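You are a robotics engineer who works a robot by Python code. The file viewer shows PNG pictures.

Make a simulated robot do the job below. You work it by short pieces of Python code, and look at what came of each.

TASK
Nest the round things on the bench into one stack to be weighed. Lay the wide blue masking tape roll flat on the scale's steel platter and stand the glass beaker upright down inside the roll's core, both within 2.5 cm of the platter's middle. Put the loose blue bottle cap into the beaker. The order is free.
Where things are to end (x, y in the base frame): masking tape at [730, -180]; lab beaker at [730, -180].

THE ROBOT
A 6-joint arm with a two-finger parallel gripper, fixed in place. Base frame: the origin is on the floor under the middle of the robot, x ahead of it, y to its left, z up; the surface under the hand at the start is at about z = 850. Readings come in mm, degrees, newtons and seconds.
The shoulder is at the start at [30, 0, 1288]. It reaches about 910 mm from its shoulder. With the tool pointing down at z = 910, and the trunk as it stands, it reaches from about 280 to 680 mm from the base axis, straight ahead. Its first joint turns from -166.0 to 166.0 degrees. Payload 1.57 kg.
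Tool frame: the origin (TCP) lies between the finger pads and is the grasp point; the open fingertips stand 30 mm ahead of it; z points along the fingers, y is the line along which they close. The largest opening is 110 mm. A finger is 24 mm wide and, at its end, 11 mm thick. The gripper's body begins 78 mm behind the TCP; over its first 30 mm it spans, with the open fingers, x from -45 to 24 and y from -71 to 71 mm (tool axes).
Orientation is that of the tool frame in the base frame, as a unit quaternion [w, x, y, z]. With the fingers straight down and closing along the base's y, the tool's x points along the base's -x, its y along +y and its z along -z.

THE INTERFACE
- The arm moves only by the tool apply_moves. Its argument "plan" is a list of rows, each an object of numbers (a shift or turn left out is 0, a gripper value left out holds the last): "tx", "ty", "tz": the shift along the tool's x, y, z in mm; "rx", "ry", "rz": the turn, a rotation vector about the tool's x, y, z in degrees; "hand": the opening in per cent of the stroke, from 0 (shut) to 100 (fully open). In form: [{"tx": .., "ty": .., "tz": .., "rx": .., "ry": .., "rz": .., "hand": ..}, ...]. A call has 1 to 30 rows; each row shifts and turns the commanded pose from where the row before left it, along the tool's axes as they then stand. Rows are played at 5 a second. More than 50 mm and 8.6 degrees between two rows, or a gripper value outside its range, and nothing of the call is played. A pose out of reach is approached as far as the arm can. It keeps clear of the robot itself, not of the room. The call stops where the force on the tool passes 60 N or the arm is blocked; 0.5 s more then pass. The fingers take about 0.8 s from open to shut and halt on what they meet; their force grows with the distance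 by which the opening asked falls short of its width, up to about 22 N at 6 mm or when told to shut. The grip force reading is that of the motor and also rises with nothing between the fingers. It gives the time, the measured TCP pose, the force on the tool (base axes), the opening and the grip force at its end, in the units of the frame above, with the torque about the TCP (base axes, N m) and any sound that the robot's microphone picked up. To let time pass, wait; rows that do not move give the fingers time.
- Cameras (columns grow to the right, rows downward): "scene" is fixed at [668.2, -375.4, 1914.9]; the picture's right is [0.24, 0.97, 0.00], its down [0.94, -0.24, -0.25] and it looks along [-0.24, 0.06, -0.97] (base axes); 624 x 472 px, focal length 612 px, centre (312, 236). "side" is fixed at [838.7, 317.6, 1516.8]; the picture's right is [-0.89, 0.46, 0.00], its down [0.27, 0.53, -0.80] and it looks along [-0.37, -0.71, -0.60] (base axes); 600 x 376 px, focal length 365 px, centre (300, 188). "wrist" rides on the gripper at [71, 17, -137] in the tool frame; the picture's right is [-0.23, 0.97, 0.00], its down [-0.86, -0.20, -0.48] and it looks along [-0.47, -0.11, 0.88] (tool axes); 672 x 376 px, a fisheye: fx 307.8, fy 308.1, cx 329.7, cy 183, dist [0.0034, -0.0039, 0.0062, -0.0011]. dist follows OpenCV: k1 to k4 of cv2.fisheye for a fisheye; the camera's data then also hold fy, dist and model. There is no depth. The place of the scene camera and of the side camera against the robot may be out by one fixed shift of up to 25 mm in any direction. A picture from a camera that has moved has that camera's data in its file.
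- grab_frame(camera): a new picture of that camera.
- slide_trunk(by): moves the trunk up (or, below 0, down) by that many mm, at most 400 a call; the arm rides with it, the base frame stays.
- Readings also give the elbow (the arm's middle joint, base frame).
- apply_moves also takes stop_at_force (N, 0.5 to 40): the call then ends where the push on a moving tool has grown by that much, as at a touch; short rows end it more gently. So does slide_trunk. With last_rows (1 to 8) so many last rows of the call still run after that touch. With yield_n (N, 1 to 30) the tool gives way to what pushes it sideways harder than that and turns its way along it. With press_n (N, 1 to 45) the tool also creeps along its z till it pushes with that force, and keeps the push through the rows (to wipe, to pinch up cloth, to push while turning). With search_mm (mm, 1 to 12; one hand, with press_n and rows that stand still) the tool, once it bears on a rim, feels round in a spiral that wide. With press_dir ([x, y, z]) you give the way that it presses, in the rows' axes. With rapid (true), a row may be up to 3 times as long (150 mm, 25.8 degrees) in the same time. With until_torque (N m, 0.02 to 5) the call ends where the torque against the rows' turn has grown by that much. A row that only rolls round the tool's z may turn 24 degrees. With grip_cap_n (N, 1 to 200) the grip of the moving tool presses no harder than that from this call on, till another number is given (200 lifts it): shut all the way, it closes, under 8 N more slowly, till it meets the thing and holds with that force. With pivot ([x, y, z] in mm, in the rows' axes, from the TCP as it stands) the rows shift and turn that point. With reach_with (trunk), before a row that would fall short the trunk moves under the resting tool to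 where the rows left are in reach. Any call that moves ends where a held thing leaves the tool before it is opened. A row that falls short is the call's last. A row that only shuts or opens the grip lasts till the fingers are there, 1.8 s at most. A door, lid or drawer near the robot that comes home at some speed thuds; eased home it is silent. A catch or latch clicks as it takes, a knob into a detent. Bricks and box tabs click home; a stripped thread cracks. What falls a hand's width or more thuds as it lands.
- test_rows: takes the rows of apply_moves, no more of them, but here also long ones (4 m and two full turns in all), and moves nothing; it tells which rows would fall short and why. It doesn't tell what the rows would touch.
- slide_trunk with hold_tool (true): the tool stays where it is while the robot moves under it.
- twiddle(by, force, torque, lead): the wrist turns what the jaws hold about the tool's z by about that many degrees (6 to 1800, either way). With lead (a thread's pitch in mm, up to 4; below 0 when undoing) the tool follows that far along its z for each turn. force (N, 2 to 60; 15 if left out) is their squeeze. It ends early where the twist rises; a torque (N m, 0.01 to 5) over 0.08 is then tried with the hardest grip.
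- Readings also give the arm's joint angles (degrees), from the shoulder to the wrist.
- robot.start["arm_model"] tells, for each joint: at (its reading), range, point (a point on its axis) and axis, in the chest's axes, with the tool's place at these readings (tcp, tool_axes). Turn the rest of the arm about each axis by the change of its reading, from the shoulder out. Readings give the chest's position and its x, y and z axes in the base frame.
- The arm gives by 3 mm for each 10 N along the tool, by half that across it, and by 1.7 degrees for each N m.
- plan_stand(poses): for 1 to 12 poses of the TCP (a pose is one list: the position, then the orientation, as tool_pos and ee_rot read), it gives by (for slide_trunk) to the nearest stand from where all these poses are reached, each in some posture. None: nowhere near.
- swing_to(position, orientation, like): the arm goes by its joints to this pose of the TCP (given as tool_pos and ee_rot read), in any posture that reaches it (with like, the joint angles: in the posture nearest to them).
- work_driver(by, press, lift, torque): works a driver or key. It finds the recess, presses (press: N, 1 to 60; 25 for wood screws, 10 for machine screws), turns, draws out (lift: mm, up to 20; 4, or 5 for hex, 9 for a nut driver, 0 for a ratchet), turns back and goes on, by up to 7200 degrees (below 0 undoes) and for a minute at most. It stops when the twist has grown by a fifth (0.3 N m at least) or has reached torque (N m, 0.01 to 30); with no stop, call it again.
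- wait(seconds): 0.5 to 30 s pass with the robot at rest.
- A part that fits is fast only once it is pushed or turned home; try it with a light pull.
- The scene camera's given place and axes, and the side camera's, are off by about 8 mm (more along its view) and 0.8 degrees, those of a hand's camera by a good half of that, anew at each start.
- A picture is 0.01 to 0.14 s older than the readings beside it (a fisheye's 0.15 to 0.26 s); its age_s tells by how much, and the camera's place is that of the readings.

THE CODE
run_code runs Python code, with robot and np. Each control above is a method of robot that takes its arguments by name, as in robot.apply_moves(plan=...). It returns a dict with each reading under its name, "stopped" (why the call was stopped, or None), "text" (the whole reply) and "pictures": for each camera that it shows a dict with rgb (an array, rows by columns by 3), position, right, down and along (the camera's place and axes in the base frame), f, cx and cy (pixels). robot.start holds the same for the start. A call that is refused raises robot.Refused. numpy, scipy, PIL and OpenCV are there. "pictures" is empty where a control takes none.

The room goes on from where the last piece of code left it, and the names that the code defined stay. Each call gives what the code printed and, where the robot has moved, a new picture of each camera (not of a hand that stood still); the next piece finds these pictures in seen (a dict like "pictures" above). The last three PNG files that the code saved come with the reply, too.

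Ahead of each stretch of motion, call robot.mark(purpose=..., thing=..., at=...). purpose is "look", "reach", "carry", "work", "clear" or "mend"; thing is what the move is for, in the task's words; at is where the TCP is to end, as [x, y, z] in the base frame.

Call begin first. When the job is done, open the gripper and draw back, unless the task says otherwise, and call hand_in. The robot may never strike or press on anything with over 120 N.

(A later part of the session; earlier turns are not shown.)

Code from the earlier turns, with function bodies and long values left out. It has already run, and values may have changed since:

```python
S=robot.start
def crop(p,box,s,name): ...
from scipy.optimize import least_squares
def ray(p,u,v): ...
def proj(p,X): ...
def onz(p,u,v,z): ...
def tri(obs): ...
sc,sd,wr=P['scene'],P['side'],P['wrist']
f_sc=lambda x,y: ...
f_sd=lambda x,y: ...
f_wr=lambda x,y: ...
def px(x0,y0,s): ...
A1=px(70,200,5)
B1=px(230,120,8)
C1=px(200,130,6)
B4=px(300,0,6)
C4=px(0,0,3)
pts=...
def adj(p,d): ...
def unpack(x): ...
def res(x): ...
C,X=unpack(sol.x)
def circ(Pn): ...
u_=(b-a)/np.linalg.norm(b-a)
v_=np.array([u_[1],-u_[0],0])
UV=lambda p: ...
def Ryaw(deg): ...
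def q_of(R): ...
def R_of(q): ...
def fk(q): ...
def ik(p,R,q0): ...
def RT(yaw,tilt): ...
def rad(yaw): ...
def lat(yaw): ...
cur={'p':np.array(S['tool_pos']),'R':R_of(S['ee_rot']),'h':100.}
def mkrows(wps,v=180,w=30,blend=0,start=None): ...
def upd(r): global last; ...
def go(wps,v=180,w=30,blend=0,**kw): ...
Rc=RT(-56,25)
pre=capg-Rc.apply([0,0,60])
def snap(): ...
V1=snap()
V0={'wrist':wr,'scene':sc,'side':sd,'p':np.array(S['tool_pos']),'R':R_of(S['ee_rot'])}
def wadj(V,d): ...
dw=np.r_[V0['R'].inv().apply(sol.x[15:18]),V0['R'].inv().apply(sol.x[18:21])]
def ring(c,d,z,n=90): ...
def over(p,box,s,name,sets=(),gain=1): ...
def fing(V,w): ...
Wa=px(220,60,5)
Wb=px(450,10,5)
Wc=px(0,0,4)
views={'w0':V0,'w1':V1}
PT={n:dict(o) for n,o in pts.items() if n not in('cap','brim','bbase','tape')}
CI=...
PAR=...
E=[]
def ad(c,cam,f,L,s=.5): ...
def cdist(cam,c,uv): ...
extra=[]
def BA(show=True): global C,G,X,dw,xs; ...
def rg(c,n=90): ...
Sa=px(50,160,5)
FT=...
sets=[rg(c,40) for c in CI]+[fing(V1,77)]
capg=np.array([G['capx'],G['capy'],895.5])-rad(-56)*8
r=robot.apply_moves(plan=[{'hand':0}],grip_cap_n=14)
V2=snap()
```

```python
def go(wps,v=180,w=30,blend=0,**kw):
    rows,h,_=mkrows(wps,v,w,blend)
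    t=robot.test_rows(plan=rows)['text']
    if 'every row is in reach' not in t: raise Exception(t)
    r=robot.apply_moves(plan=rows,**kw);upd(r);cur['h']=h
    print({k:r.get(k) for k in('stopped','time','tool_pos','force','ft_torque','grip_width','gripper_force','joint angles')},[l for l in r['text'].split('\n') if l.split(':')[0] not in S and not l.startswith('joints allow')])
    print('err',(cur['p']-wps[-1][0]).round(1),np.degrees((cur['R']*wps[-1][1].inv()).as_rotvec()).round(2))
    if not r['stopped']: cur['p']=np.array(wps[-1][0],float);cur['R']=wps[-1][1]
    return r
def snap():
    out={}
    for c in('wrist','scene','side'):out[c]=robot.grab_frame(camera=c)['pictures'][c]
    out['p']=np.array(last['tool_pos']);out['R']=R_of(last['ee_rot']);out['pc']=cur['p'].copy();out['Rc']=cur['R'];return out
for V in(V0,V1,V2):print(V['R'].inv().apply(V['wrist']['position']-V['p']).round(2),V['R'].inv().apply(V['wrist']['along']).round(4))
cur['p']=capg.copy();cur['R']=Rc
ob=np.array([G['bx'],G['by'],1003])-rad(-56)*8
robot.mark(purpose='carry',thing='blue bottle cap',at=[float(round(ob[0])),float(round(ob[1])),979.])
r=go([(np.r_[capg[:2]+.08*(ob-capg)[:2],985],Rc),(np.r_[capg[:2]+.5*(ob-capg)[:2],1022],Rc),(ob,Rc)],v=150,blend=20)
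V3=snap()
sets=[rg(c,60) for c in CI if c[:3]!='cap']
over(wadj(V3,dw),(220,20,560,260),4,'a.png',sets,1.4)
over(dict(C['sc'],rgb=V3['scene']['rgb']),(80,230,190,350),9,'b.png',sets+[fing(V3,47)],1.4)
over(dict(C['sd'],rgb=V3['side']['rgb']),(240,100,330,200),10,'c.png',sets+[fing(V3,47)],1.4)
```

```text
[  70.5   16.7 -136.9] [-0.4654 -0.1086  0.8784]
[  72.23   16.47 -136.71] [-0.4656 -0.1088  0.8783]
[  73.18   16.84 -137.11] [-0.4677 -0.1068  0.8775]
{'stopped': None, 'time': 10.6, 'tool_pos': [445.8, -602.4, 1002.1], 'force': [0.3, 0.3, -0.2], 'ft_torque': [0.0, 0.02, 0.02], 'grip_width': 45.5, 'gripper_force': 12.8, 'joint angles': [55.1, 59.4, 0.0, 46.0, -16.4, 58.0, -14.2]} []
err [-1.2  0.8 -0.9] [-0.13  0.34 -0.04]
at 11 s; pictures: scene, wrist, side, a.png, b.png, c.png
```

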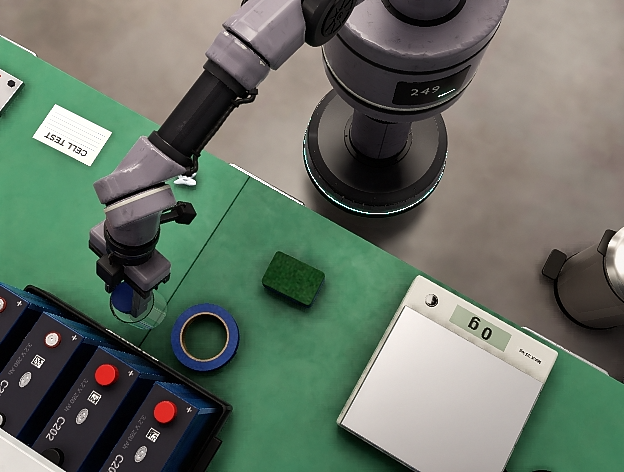

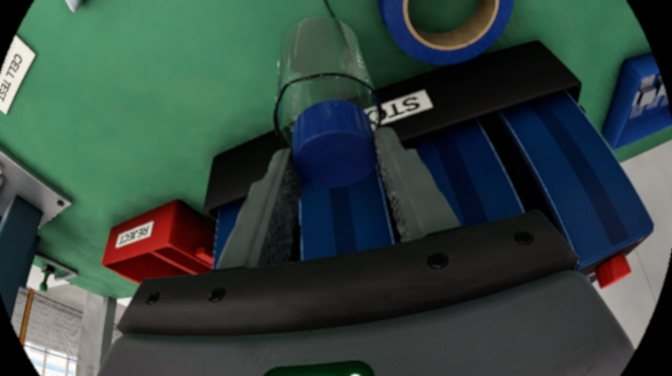

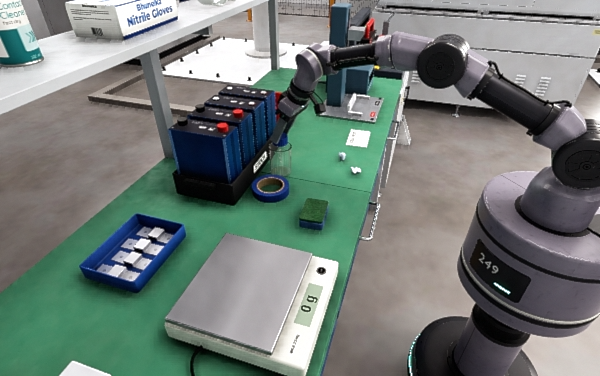

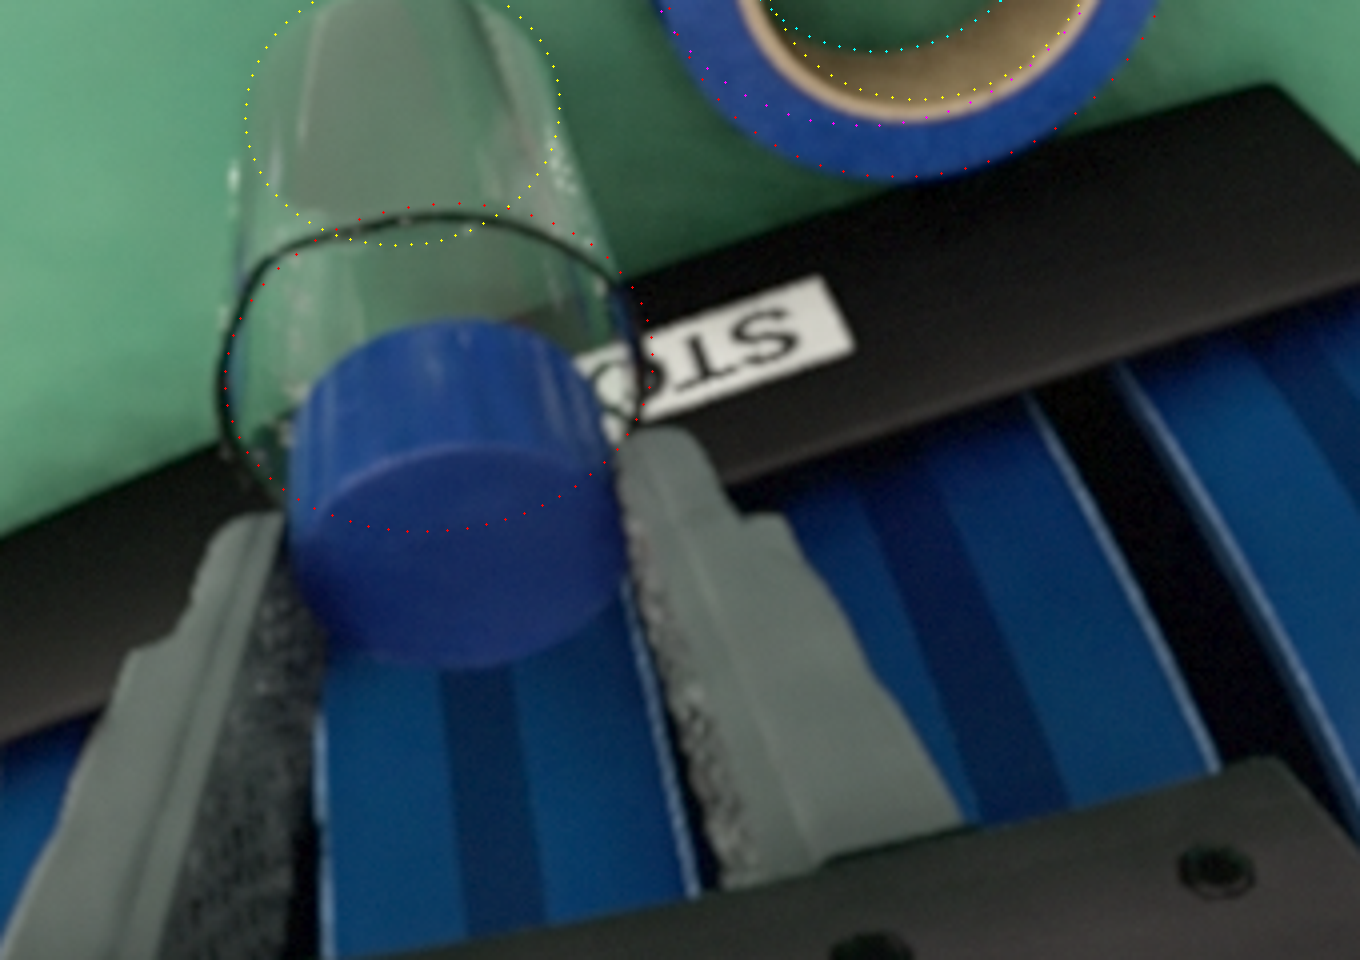

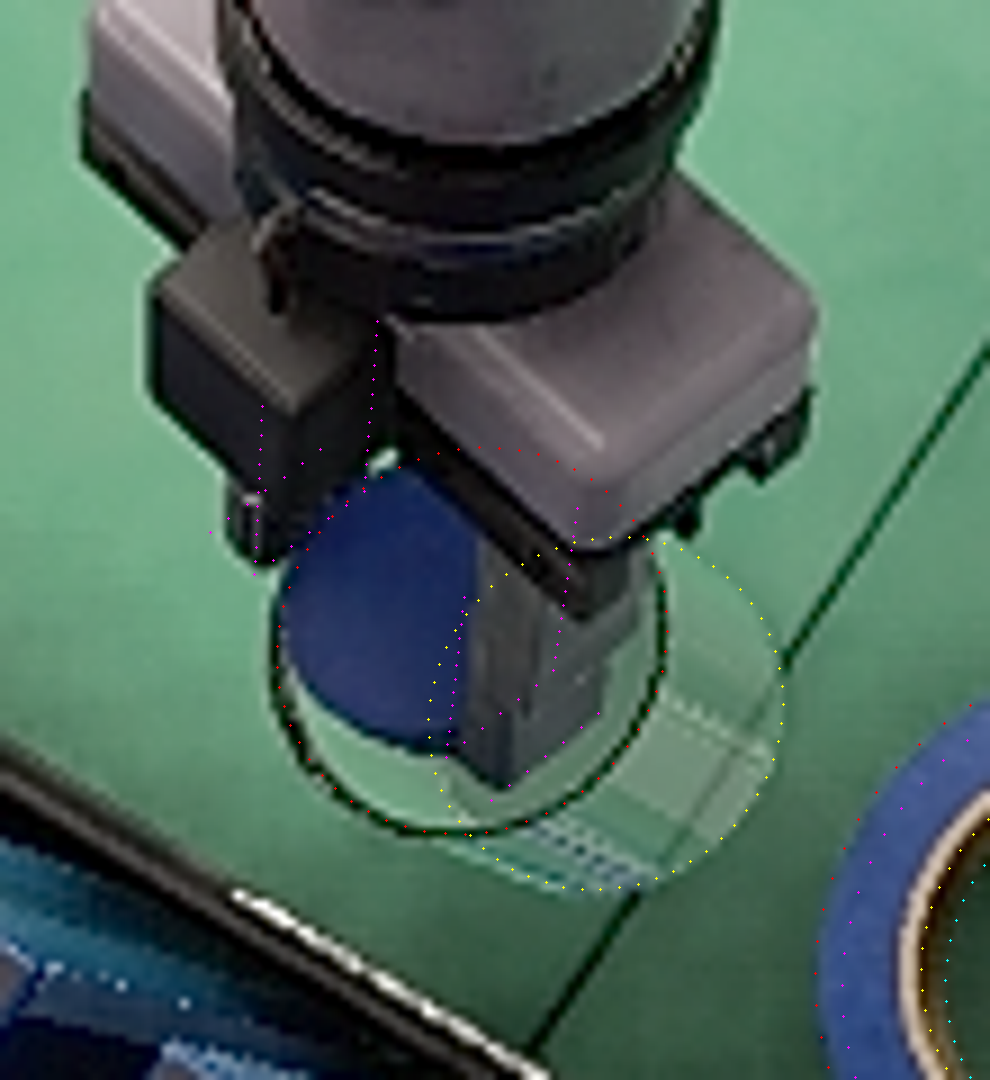

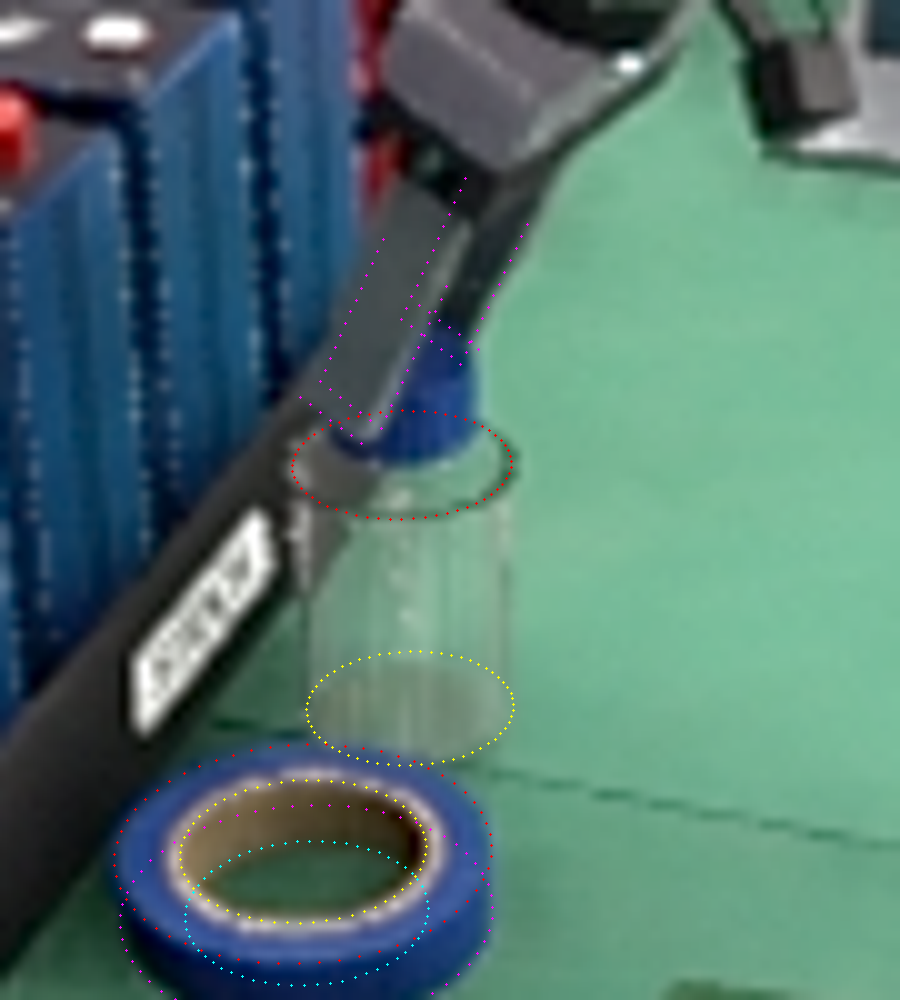

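```python
views['w3']=V3;W3=px(220,20,4)
ad('bR','w3',W3,[(220,385),(240,460),(275,500),(445,216),(520,229),(590,265),(645,370),(638,420)])
ad('tO','w3',W3,[(653,0),(690,80),(770,150),(900,184),(1050,137),(1130,65),(1160,0)]);ad('tI','w3',W3,[(757,0),(810,72),(910,104),(1030,63),(1077,0)]);ad('tIB','w3',W3,[(870,55),(960,32)],.8)
E[15]=(E[15][0],E[15][1],np.delete(E[15][2],3,0),E[15][3])
BA()
for V in(V1,V2,V3):print(V['p'],(V['wrist']['position']-V['R'].apply([70.5,16.7,-136.9])).round(1))
print(pre,capg,ob)
```

```text
cost 63.2 [ 3.54  1.65  0.02 -4.04  0.25  0.41  0.28  0.34 -0.33  5.82  0.48 -0.4
 -0.4   0.37  0.46 -1.81 -3.29  2.46  0.13  0.11  0.04  1.11 -0.79]
{'capx': 304.7, 'capy': -656.7, 'capz': 876.7, 'capd': 46.7, 'tz': 852.9, 'tx': 525.7, 'ty': -521.1, 'ttop': 876.0, 'tod': 113.7, 'tid': 74.0, 'bx': 451.4, 'by': -610.7, 'bz': 944.7, 'brd': 68.9, 'bd': 68.6}
{'seamsc': [0.3, -2.7], 'bRw1_23': [0.7, 0.6, -1.2, 1.8, 2.9, -0.6], 'tOw3_26': [1.9, -0.0, -1.7, 0.0, 0.9, 2.6, 0.1], 'tIw3_27': [2.1, -0.0, -1.0, 0.6, -0.8]}
platter [ 727.2 -172.5  914.3]
[ 282.4 -631.7  946.4] [ 281.4 -630.6  945.5]
[ 300.2 -650.5  895.9] [ 298.9 -648.3  895. ]
[ 445.8 -602.4 1002.1] [ 445.4 -601.3 1001.8]
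[ 281.40614171 -631.37475192  946.67846722] [ 300.45557661 -649.81526079  895.5       ] [ 447.00834187 -603.20813103 1003.        ]
at 11 s; pictures: none, as the robot has not moved
```

```python
rel=np.array([G['bx']+1,G['by']-1,981.])-rad(-56)*8
r=go([(rel,Rc)],v=60)
robot.mark(purpose='clear',thing='blue bottle cap',at=[float(a) for a in rel.round()])
r=robot.apply_moves(plan=[{'hand':48},{}]);last=r;cur['h']=48;print(r['text'])
V4=snap()
sets=[rg(c,60) for c in CI if c[:3]!='cap']
over(wadj(V4,dw),(220,0,560,240),4,'a.png',sets,1.4)
over(dict(C['sd'],rgb=V4['side']['rgb']),(240,100,330,200),10,'c.png',sets,1.4)
```

```text
{'stopped': None, 'time': 11.8, 'tool_pos': [446.5, -603.9, 980.2], 'force': [0.1, 0.5, -0.5], 'ft_torque': [0.01, 0.01, 0.02], 'grip_width': 45.5, 'gripper_force': 13.0, 'joint angles': [55.2, 61.4, 0.0, 46.0, -15.7, 55.6, -13.5]} []
err [-1.5  1.2 -0.8] [-0.13  0.34 -0.04]
time: 12.8
tool_pos: [446.5, -604.0, 980.1]
ee_rot: [0.189, 0.458, 0.862, -0.104]
force: [-1.5, 0.9, 0.1]
mean force: [-0.09, 0.18, -0.1]
ft_torque: [-0.03, 0.01, -0.02]
grip_width: 52.7
gripper_force: 0.0
joint angles: [55.2, 61.4, 0.0, 46.0, -15.7, 55.6, -13.5]
elbow: [213.4, -262.2, 1258.6]
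joints allow a turn about the tool's z of: [180.0, -160.0]
trunk travel left (down, up): [-121.0, 469.0]
chest position: [-0.1, 0.6, 1127.9]
chest axes: [[1.0, 0.0, 0.0], [0.0, 1.0, 0.0], [0.0, 0.0, 1.0]]
at 13 s; pictures: scene, wrist, side, a.png, c.png
```

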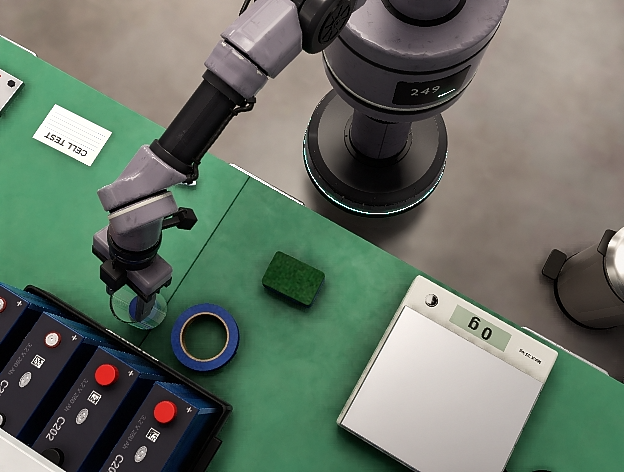

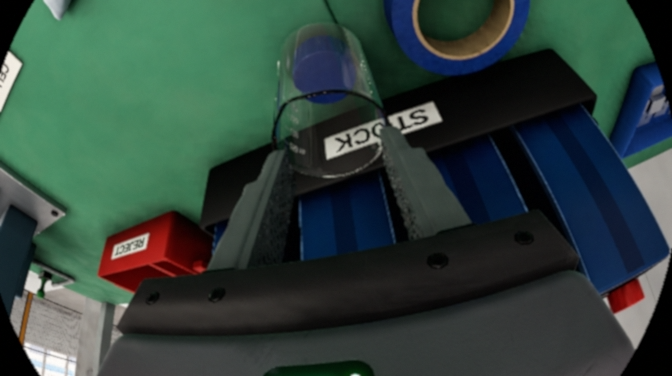

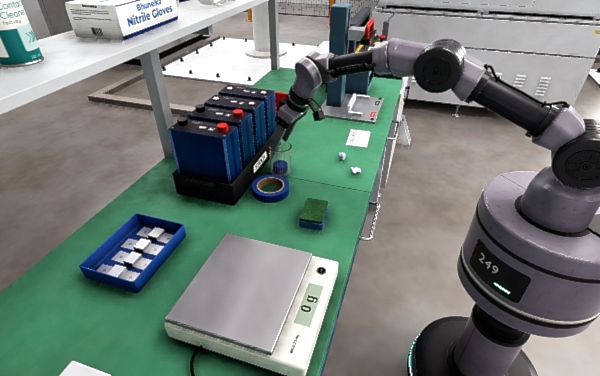

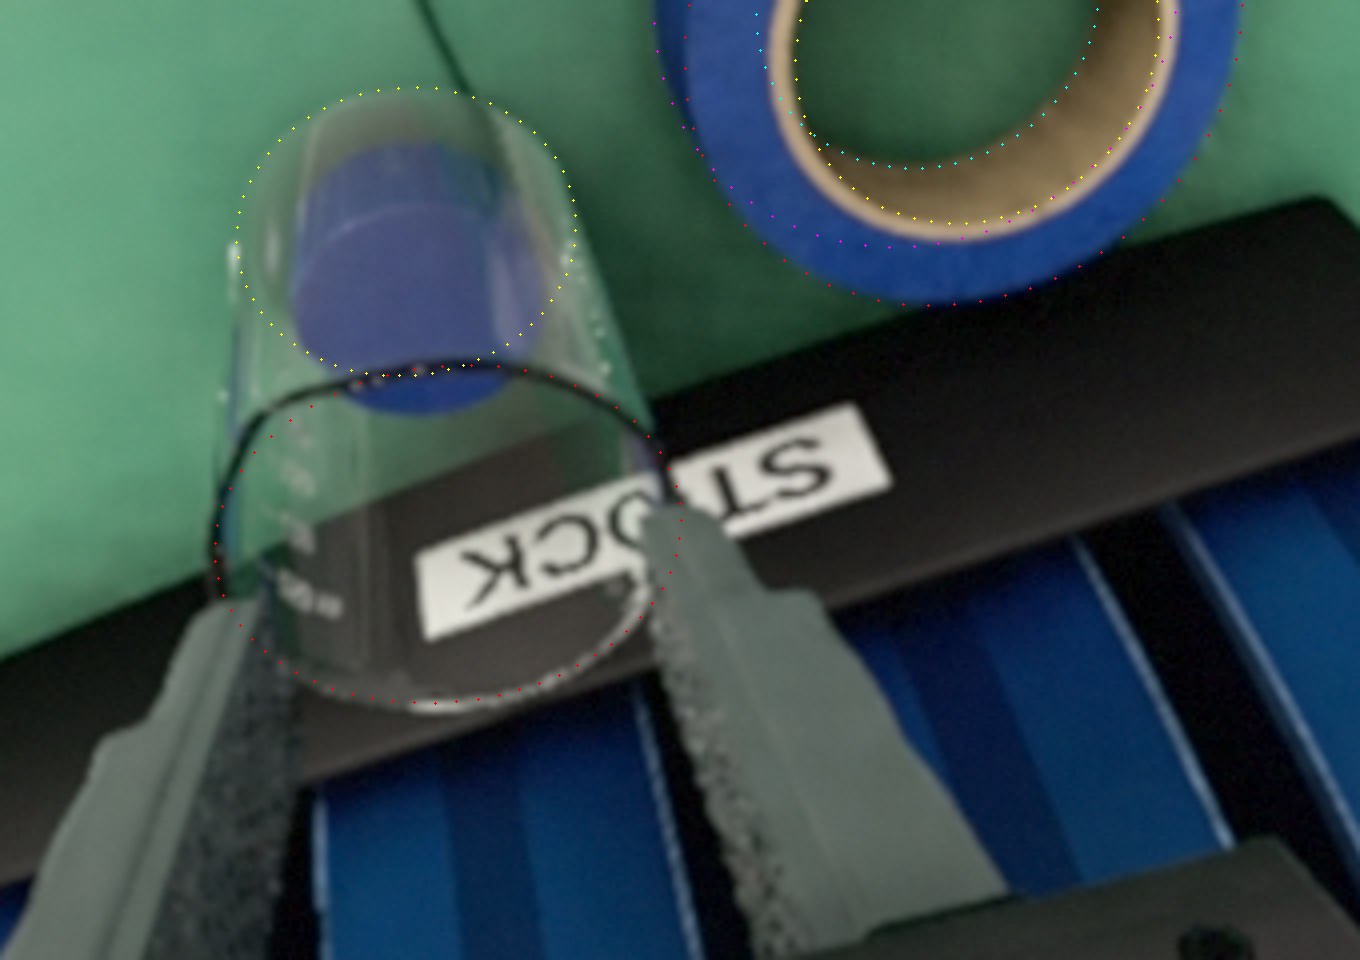

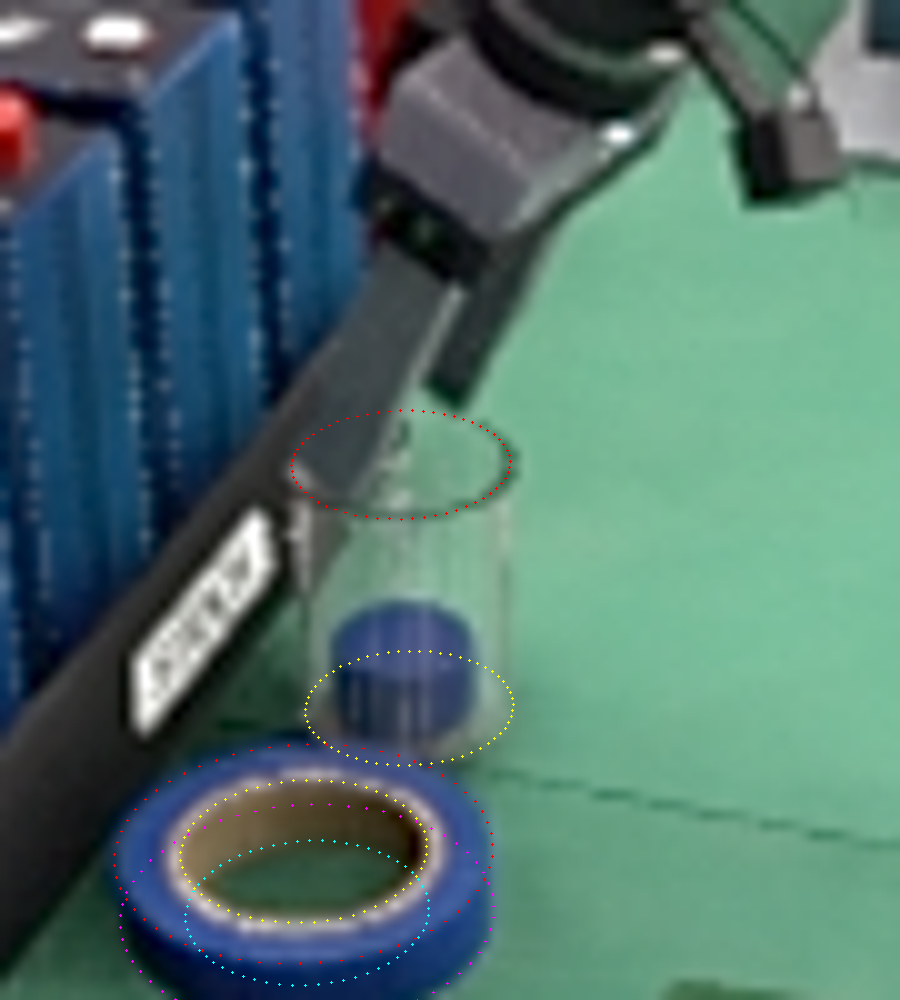

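```python
views['w4']=V4;W4=px(220,0,4)
ad('bR','w4',W4,[(215,560),(450,362),(540,372),(620,413),(665,480),(440,708),(540,690),(610,645),(340,693)])
ad('tO','w4',W4,[(688,100),(735,200),(830,280),(940,304),(1080,265),(1195,160),(1238,40)]);ad('tI','w4',W4,[(793,60),(820,160),(950,224),(1080,178),(1160,40)]);ad('tIB','w4',W4,[(915,165),(1030,125)],.8);ad('tOB','w4',W4,[(655,25)])
ad('bB','w4',W4,[(410,92),(520,122),(567,185)],1)
BA()
yt=-44.;Rt=RT(yt,21)
tg=np.array([G['tx'],G['ty'],889.])+lat(yt)*45.7-rad(yt)*6
robot.mark(purpose='reach',thing='masking tape roll',at=[float(a) for a in tg.round()])
d=tg-rel
tpre=tg+[0,0,42]
r=go([(np.r_[rel[:2]+.06*d[:2],1003],Rc),(np.r_[rel[:2]+.72*d[:2],1000],RT(-47,22),42),(tpre,Rt,42)],v=150,blend=14)
V5=snap()
sets=[rg(c,60) for c in CI if c[:3]!='cap']
over(wadj(V5,dw),(110,30,450,270),4,'a.png',sets+[fing({'p':tg,'R':Rt},46)],1.4)
over(dict(C['sd'],rgb=V5['side']['rgb']),(230,120,320,220),10,'c.png',sets+[fing(V5,48)],1.4)
```

```text
cost 85.3 [ 2.9   1.46 -0.31 -3.48  0.4  -0.16  0.3   0.38 -0.26  4.89  0.25  0.02
 -0.36  0.38  0.53 -2.25 -3.35  2.38  0.13  0.24  0.    1.08 -0.9 ]
{'capx': 304.6, 'capy': -656.5, 'capz': 876.8, 'capd': 46.6, 'tz': 852.9, 'tx': 525.2, 'ty': -520.7, 'ttop': 876.2, 'tod': 113.2, 'tid': 74.3, 'bx': 451.2, 'by': -610.7, 'bz': 944.8, 'brd': 68.8, 'bd': 68.2}
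{'seamsc': [0.4, -2.6], 'tOw1_15': [-1.4, 2.0, 0.1, -0.2, 0.9], 'bRw1_23': [0.9, 0.6, -1.4, 1.6, 3.1, -0.6], 'tOw3_26': [2.5, 0.6, -1.1, 0.5, 1.3, 2.9, 0.5], 'bRw4_29': [-1.2, 1.8, 1.1, -0.6, -3.7, 1.7, 2.7, -0.4, 0.1], 'tOw4_30': [0.3, -3.0, -1.7, 0.0, 0.1, 0.7, -0.6], 'tIw4_31': [0.5, 2.3, 0.5, -0.4, 0.6]}
platter [ 726.1 -172.3  914.5]
{'stopped': None, 'time': 15.2, 'tool_pos': [552.7, -483.1, 930.2], 'force': [0.5, 0.3, 0.1], 'ft_torque': [-0.03, -0.02, 0.02], 'grip_width': 46.6, 'gripper_force': 0.1, 'joint angles': [42.6, 62.0, 0.0, 52.9, -14.5, 51.3, -11.6]} []
err [ 0.1  0.6 -0.8] [-0.35  0.02  0.11]
at 15 s; pictures: scene, wrist, side, a.png, c.png
```

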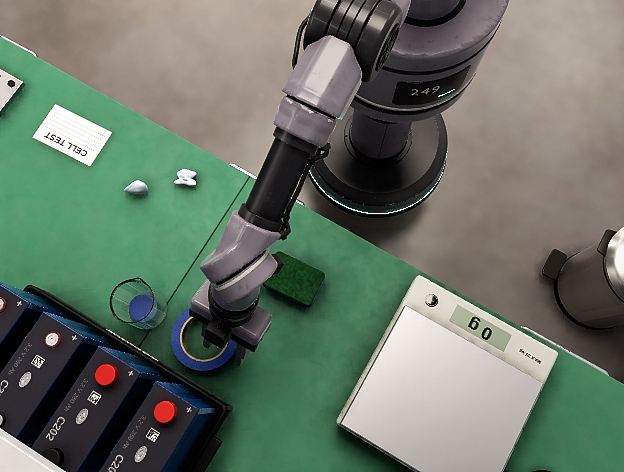

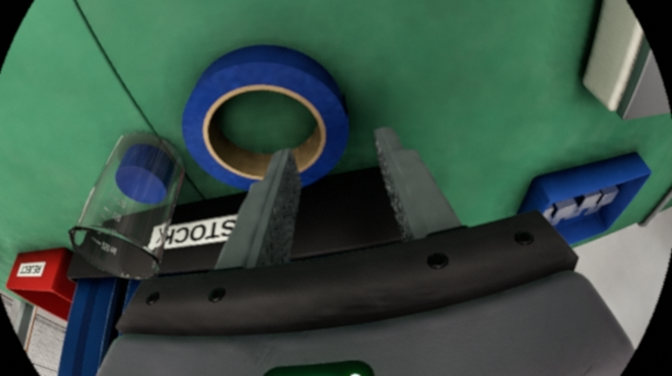

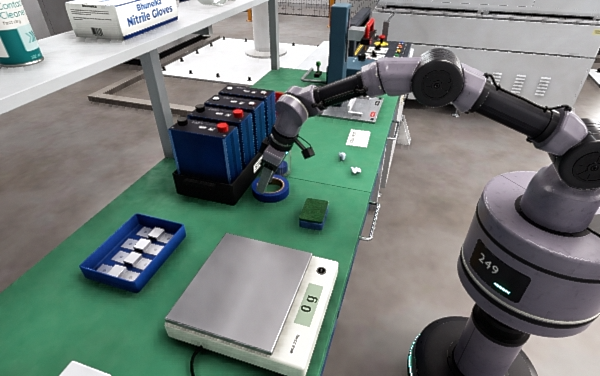

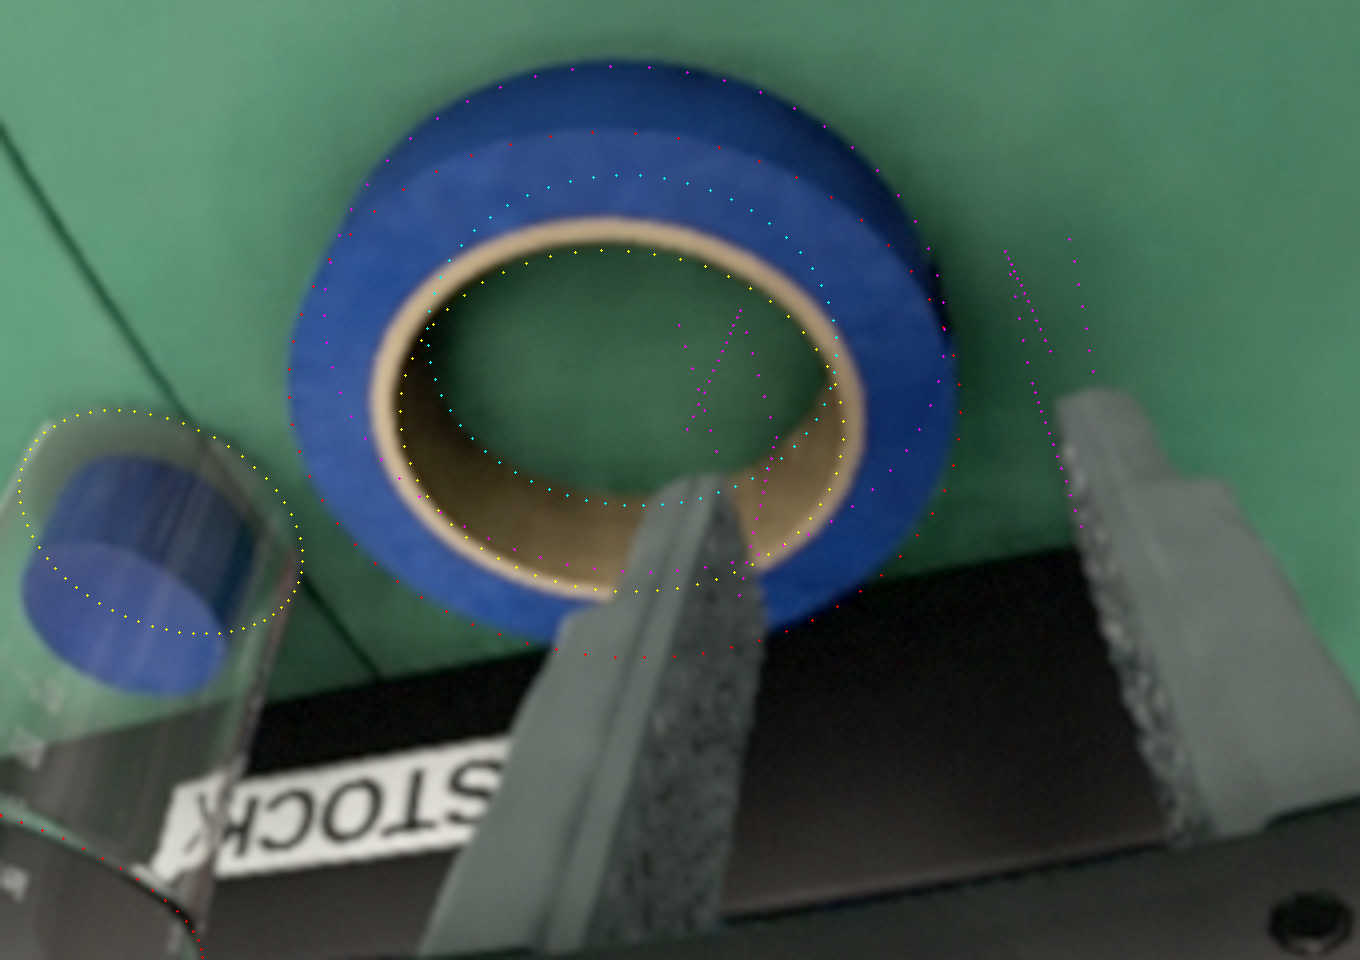

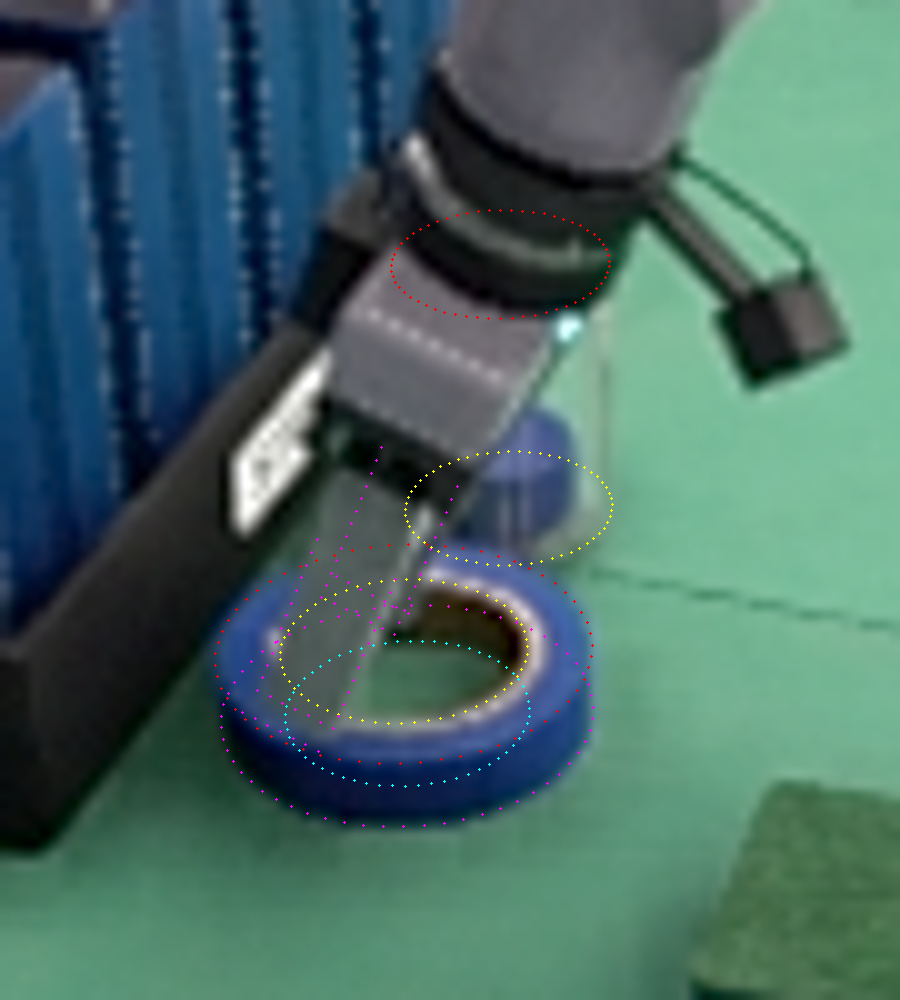

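```python
tg=tg-rad(yt)*1.5+[0,0,-1]
r=go([(tg,Rt)],v=80)
r=robot.apply_moves(plan=[{'hand':0}],grip_cap_n=200);last=r;cur['h']=0;print(r['text'])
V6=snap()
over(wadj(V6,dw),(80,30,420,270),4,'a.png',sets,1.4)
```

```text
{'stopped': None, 'time': 16.5, 'tool_pos': [548.2, -481.3, 887.1], 'force': [0.1, -0.6, 0.0], 'ft_torque': [0.04, 0.01, 0.02], 'grip_width': 46.6, 'gripper_force': 0.0, 'joint angles': [42.7, 65.4, 0.0, 54.0, -13.0, 45.9, -10.1]} []
err [-3.3  1.3 -0.9] [-0.25 -0.02  0.13]
time: 17.5
tool_pos: [548.1, -481.2, 887.2]
ee_rot: [0.171, 0.368, 0.912, -0.069]
force: [-0.7, 0.7, -0.4]
mean force: [-0.03, 0.4, 0.04]
ft_torque: [0.0, -0.04, 0.01]
grip_width: 19.9
gripper_force: 22.1
joint angles: [42.7, 65.4, 0.0, 54.1, -12.8, 45.8, -10.1]
elbow: [270.7, -221.5, 1236.4]
joints allow a turn about the tool's z of: [180.0, -160.0]
trunk travel left (down, up): [-121.0, 469.0]
chest position: [-0.1, 0.6, 1127.9]
chest axes: [[1.0, 0.0, 0.0], [0.0, 1.0, 0.0], [0.0, 0.0, 1.0]]
at 18 s; pictures: scene, wrist, side, a.png
```

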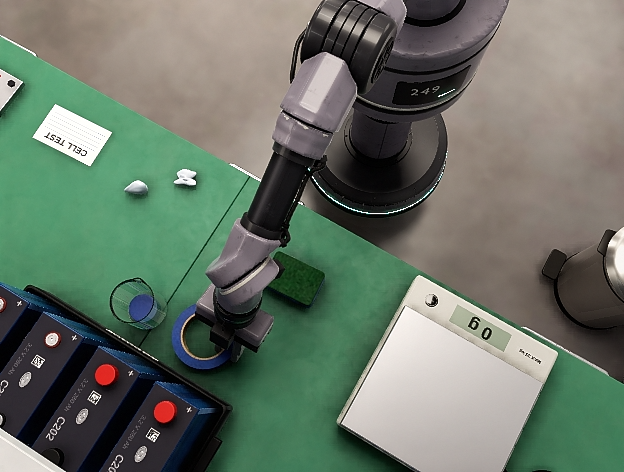

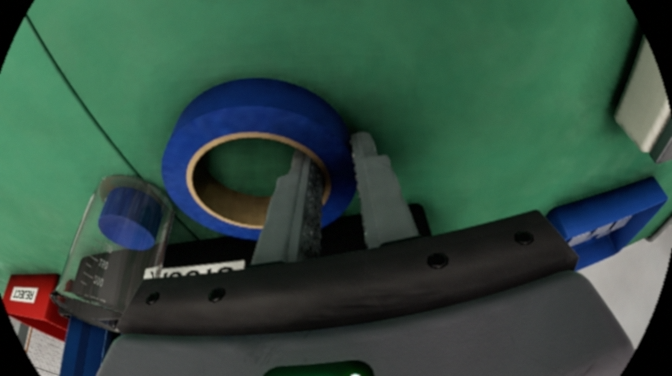

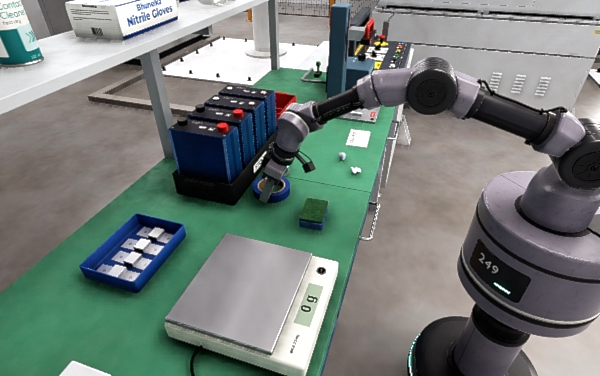

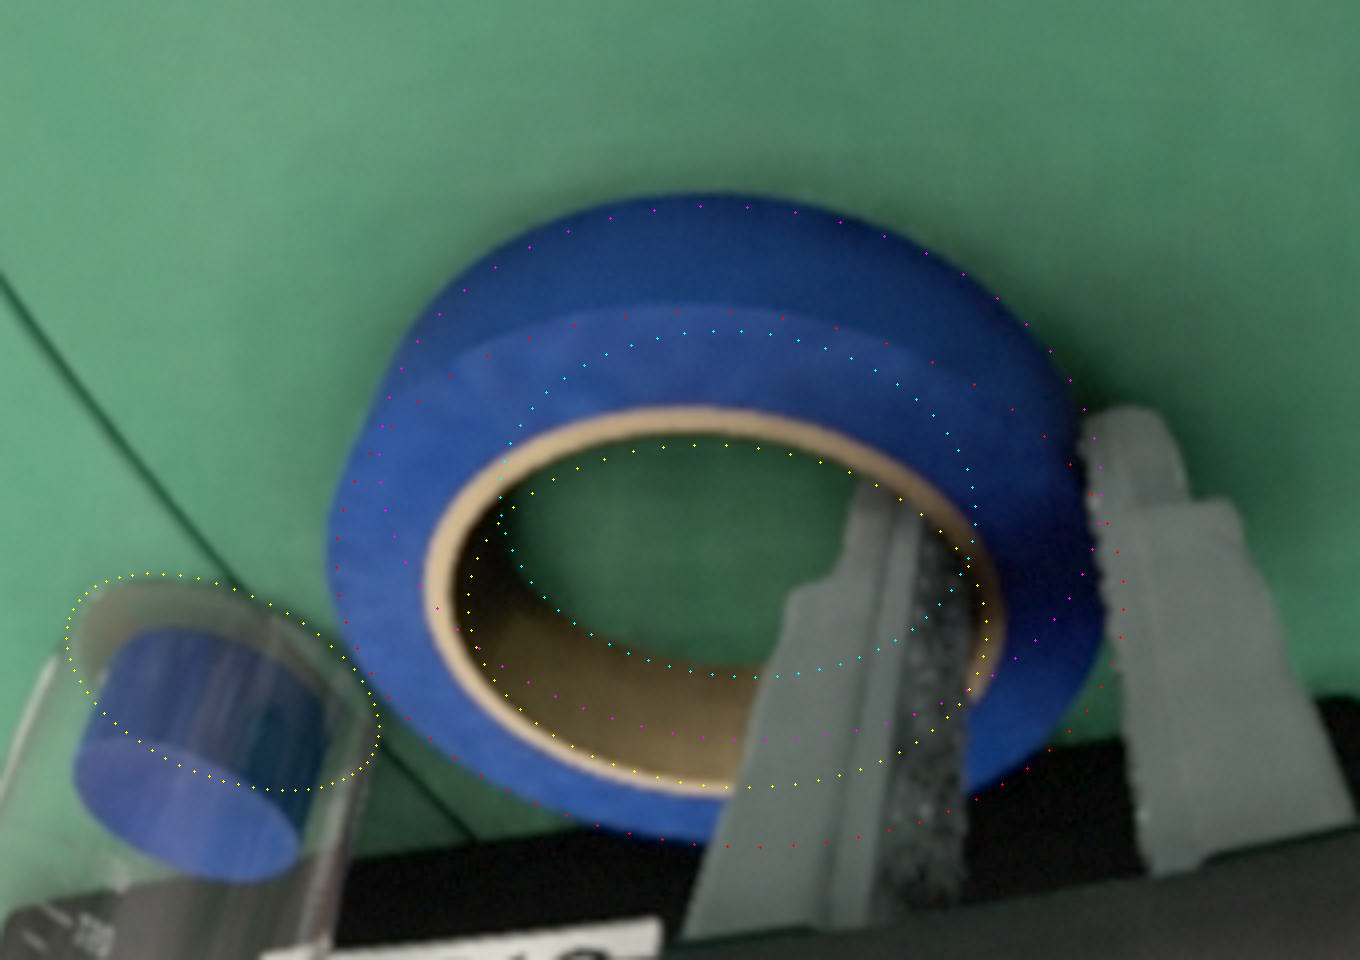

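```python
yp=-14.;Rp=RT(yp,21);PC=np.array([728.,-176.,0])
tp=PC+lat(yp)*45.5-rad(yp)*6.5+[0,0,949.5]
robot.mark(purpose='carry',thing='masking tape roll',at=[float(a) for a in tp.round()])
d=tp-tg
r=go([(tg-v_*16+u_*8+[0,0,60],Rt),(np.r_[tg[:2]+.35*d[:2],1005],RT(-34,21)),(np.r_[tg[:2]+.85*d[:2],1005],RT(-17,21)),(tp+[0,0,24],Rp)],v=170,blend=20)
V7=snap()
def moved(Pn,Va,Vb): return Vb['p']+Vb['R'].apply(Va['R'].inv().apply(Pn-Va['p']))
p3=X['p2']+X['p4']-X['p1']
plat=np.concatenate([np.linspace(a,b,25) for a,b in[(X['p1'],X['p2']),(X['p2'],p3),(p3,X['p4']),(X['p4'],X['p1'])]])
over(dict(wadj(V6,dw),rgb=V7['wrist']['rgb']),(80,30,420,270),4,'a.png',sets,1.4)
over(wadj(V7,dw),(0,0,672,376),2,'b.png',[plat],1.0)
```

```text
{'stopped': None, 'time': 21.2, 'tool_pos': [731.8, -128.8, 970.2], 'force': [-0.2, 0.4, -1.3], 'ft_torque': [0.04, 0.0, 0.0], 'grip_width': 19.9, 'gripper_force': 21.6, 'joint angles': [9.9, 59.8, 0.0, 49.5, -17.8, 58.2, -10.2]} []
err [-0.9  1.5 -3.3] [-0.2   0.01 -0.05]
at 21 s; pictures: scene, wrist, side, a.png, b.png
```

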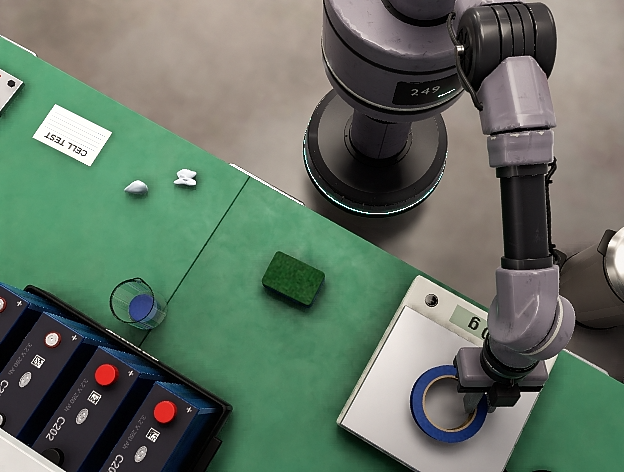

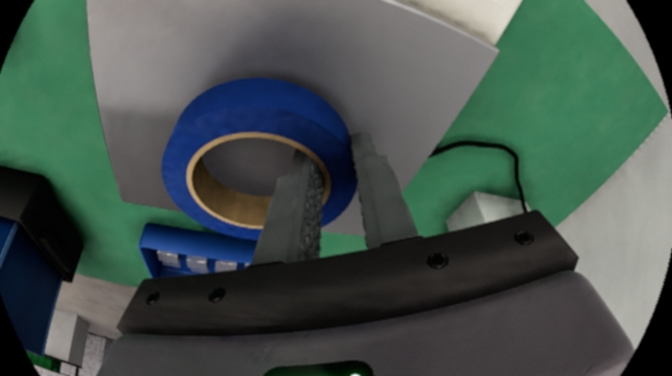

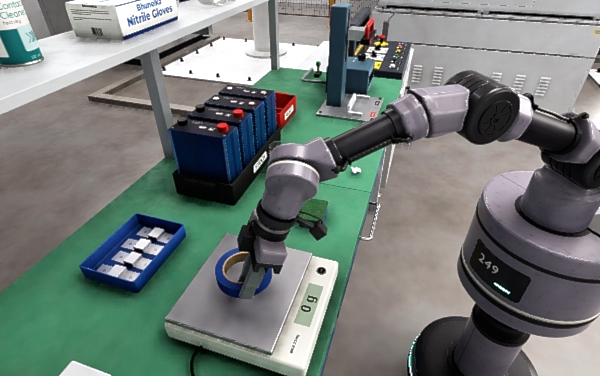

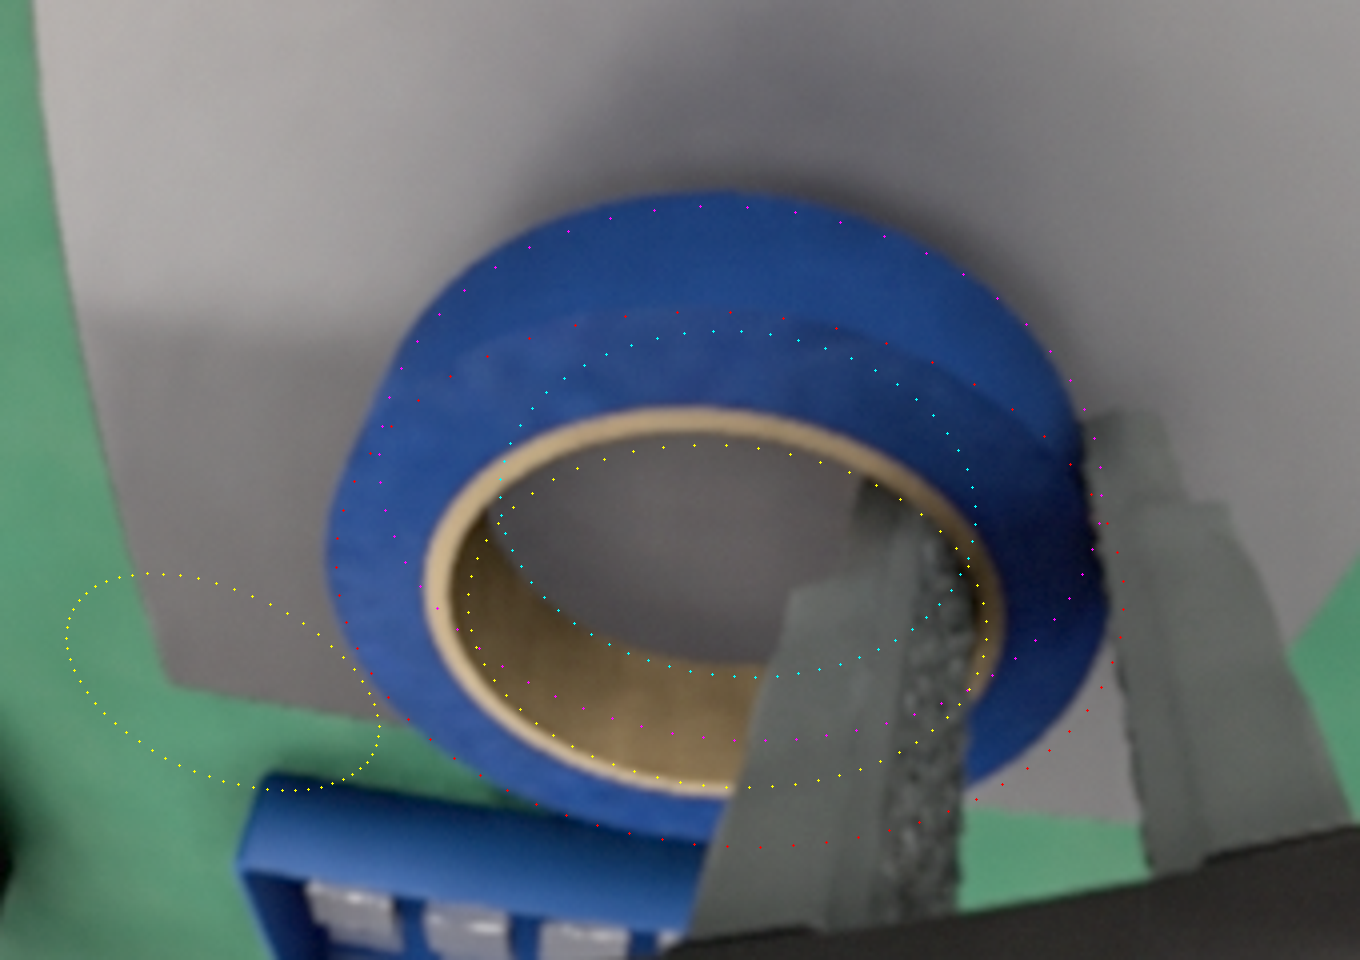

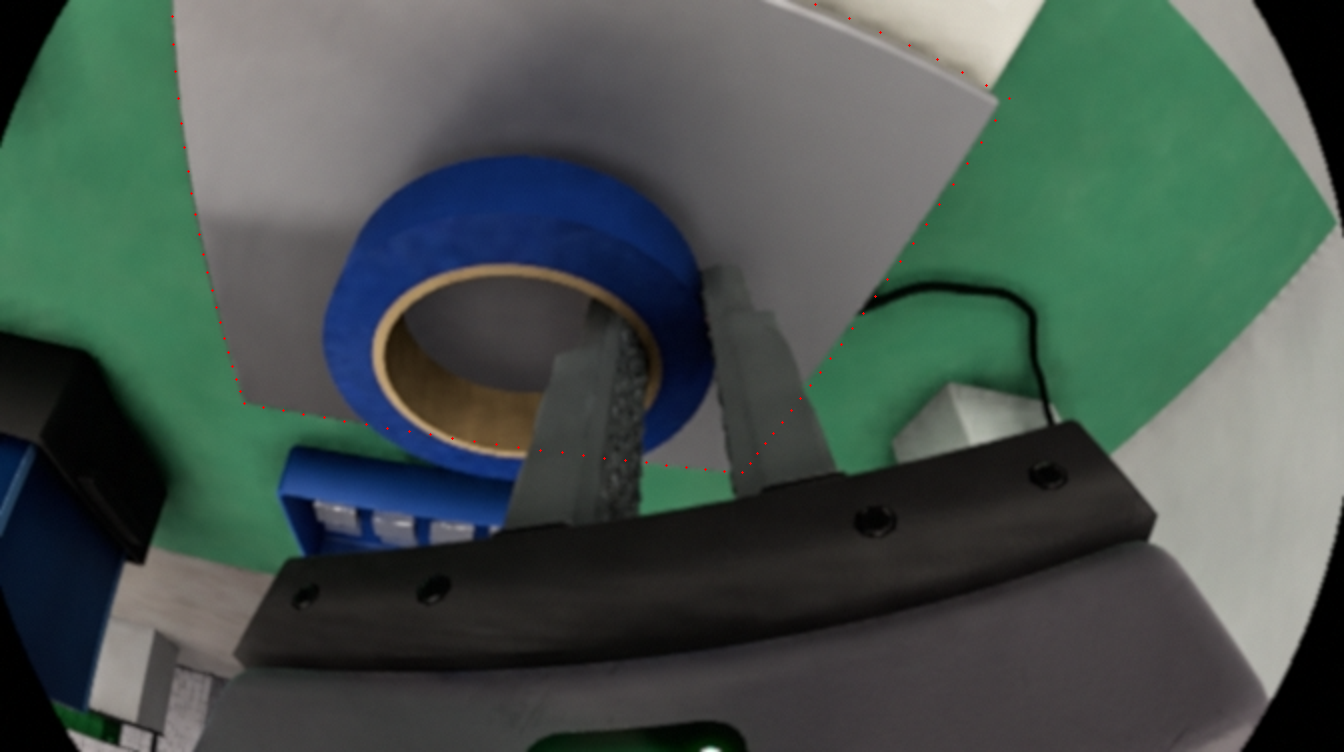

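```python
r=go([(tp+[0,0,-5],Rp)],v=14,stop_at_force=3)
print(r['text'])
V8=snap()
crop(V8['scene'],(380,270,580,472),4,'a.png');crop(V8['side'],(200,220,350,350),6,'b.png')
```

```text
{'stopped': "stopped in row 12: the force on the tool changed by as much as was asked; the commanded pose now lies on the row's line, as far along as the tool got", 'time': 24.1, 'tool_pos': [731.6, -128.6, 949.5], 'force': [0.1, 1.2, 0.5], 'ft_torque': [0.02, -0.02, 0.01], 'grip_width': 19.9, 'gripper_force': 22.3, 'joint angles': [9.9, 61.4, 0.0, 50.5, -16.9, 54.9, -9.1]} ["stopped in row 12: the force on the tool changed by as much as was asked; the commanded pose now lies on the row's line, as far along as the tool got"]
err [-1.1  1.7  5. ] [-0.32 -0.09 -0.07]
time: 24.1
tool_pos: [731.6, -128.6, 949.5]
ee_rot: [0.182, 0.12, 0.976, -0.025]
force: [0.1, 1.2, 0.5]
ft_torque: [0.02, -0.02, 0.01]
grip_width: 19.9
gripper_force: 22.3
joint angles: [9.9, 61.4, 0.0, 50.5, -16.9, 54.9, -9.1]
elbow: [342.6, -57.4, 1261.6]
joints allow a turn about the tool's z of: [180.0, -160.0]
trunk travel left (down, up): [-121.0, 469.0]
chest position: [-0.1, 0.6, 1127.9]
chest axes: [[1.0, 0.0, 0.0], [0.0, 1.0, 0.0], [0.0, 0.0, 1.0]]
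stopped in row 12: the force on the tool changed by as much as was asked; the commanded pose now lies on the row's line, as far along as the tool got
at 24 s; pictures: scene, wrist, side, a.png, b.png
```

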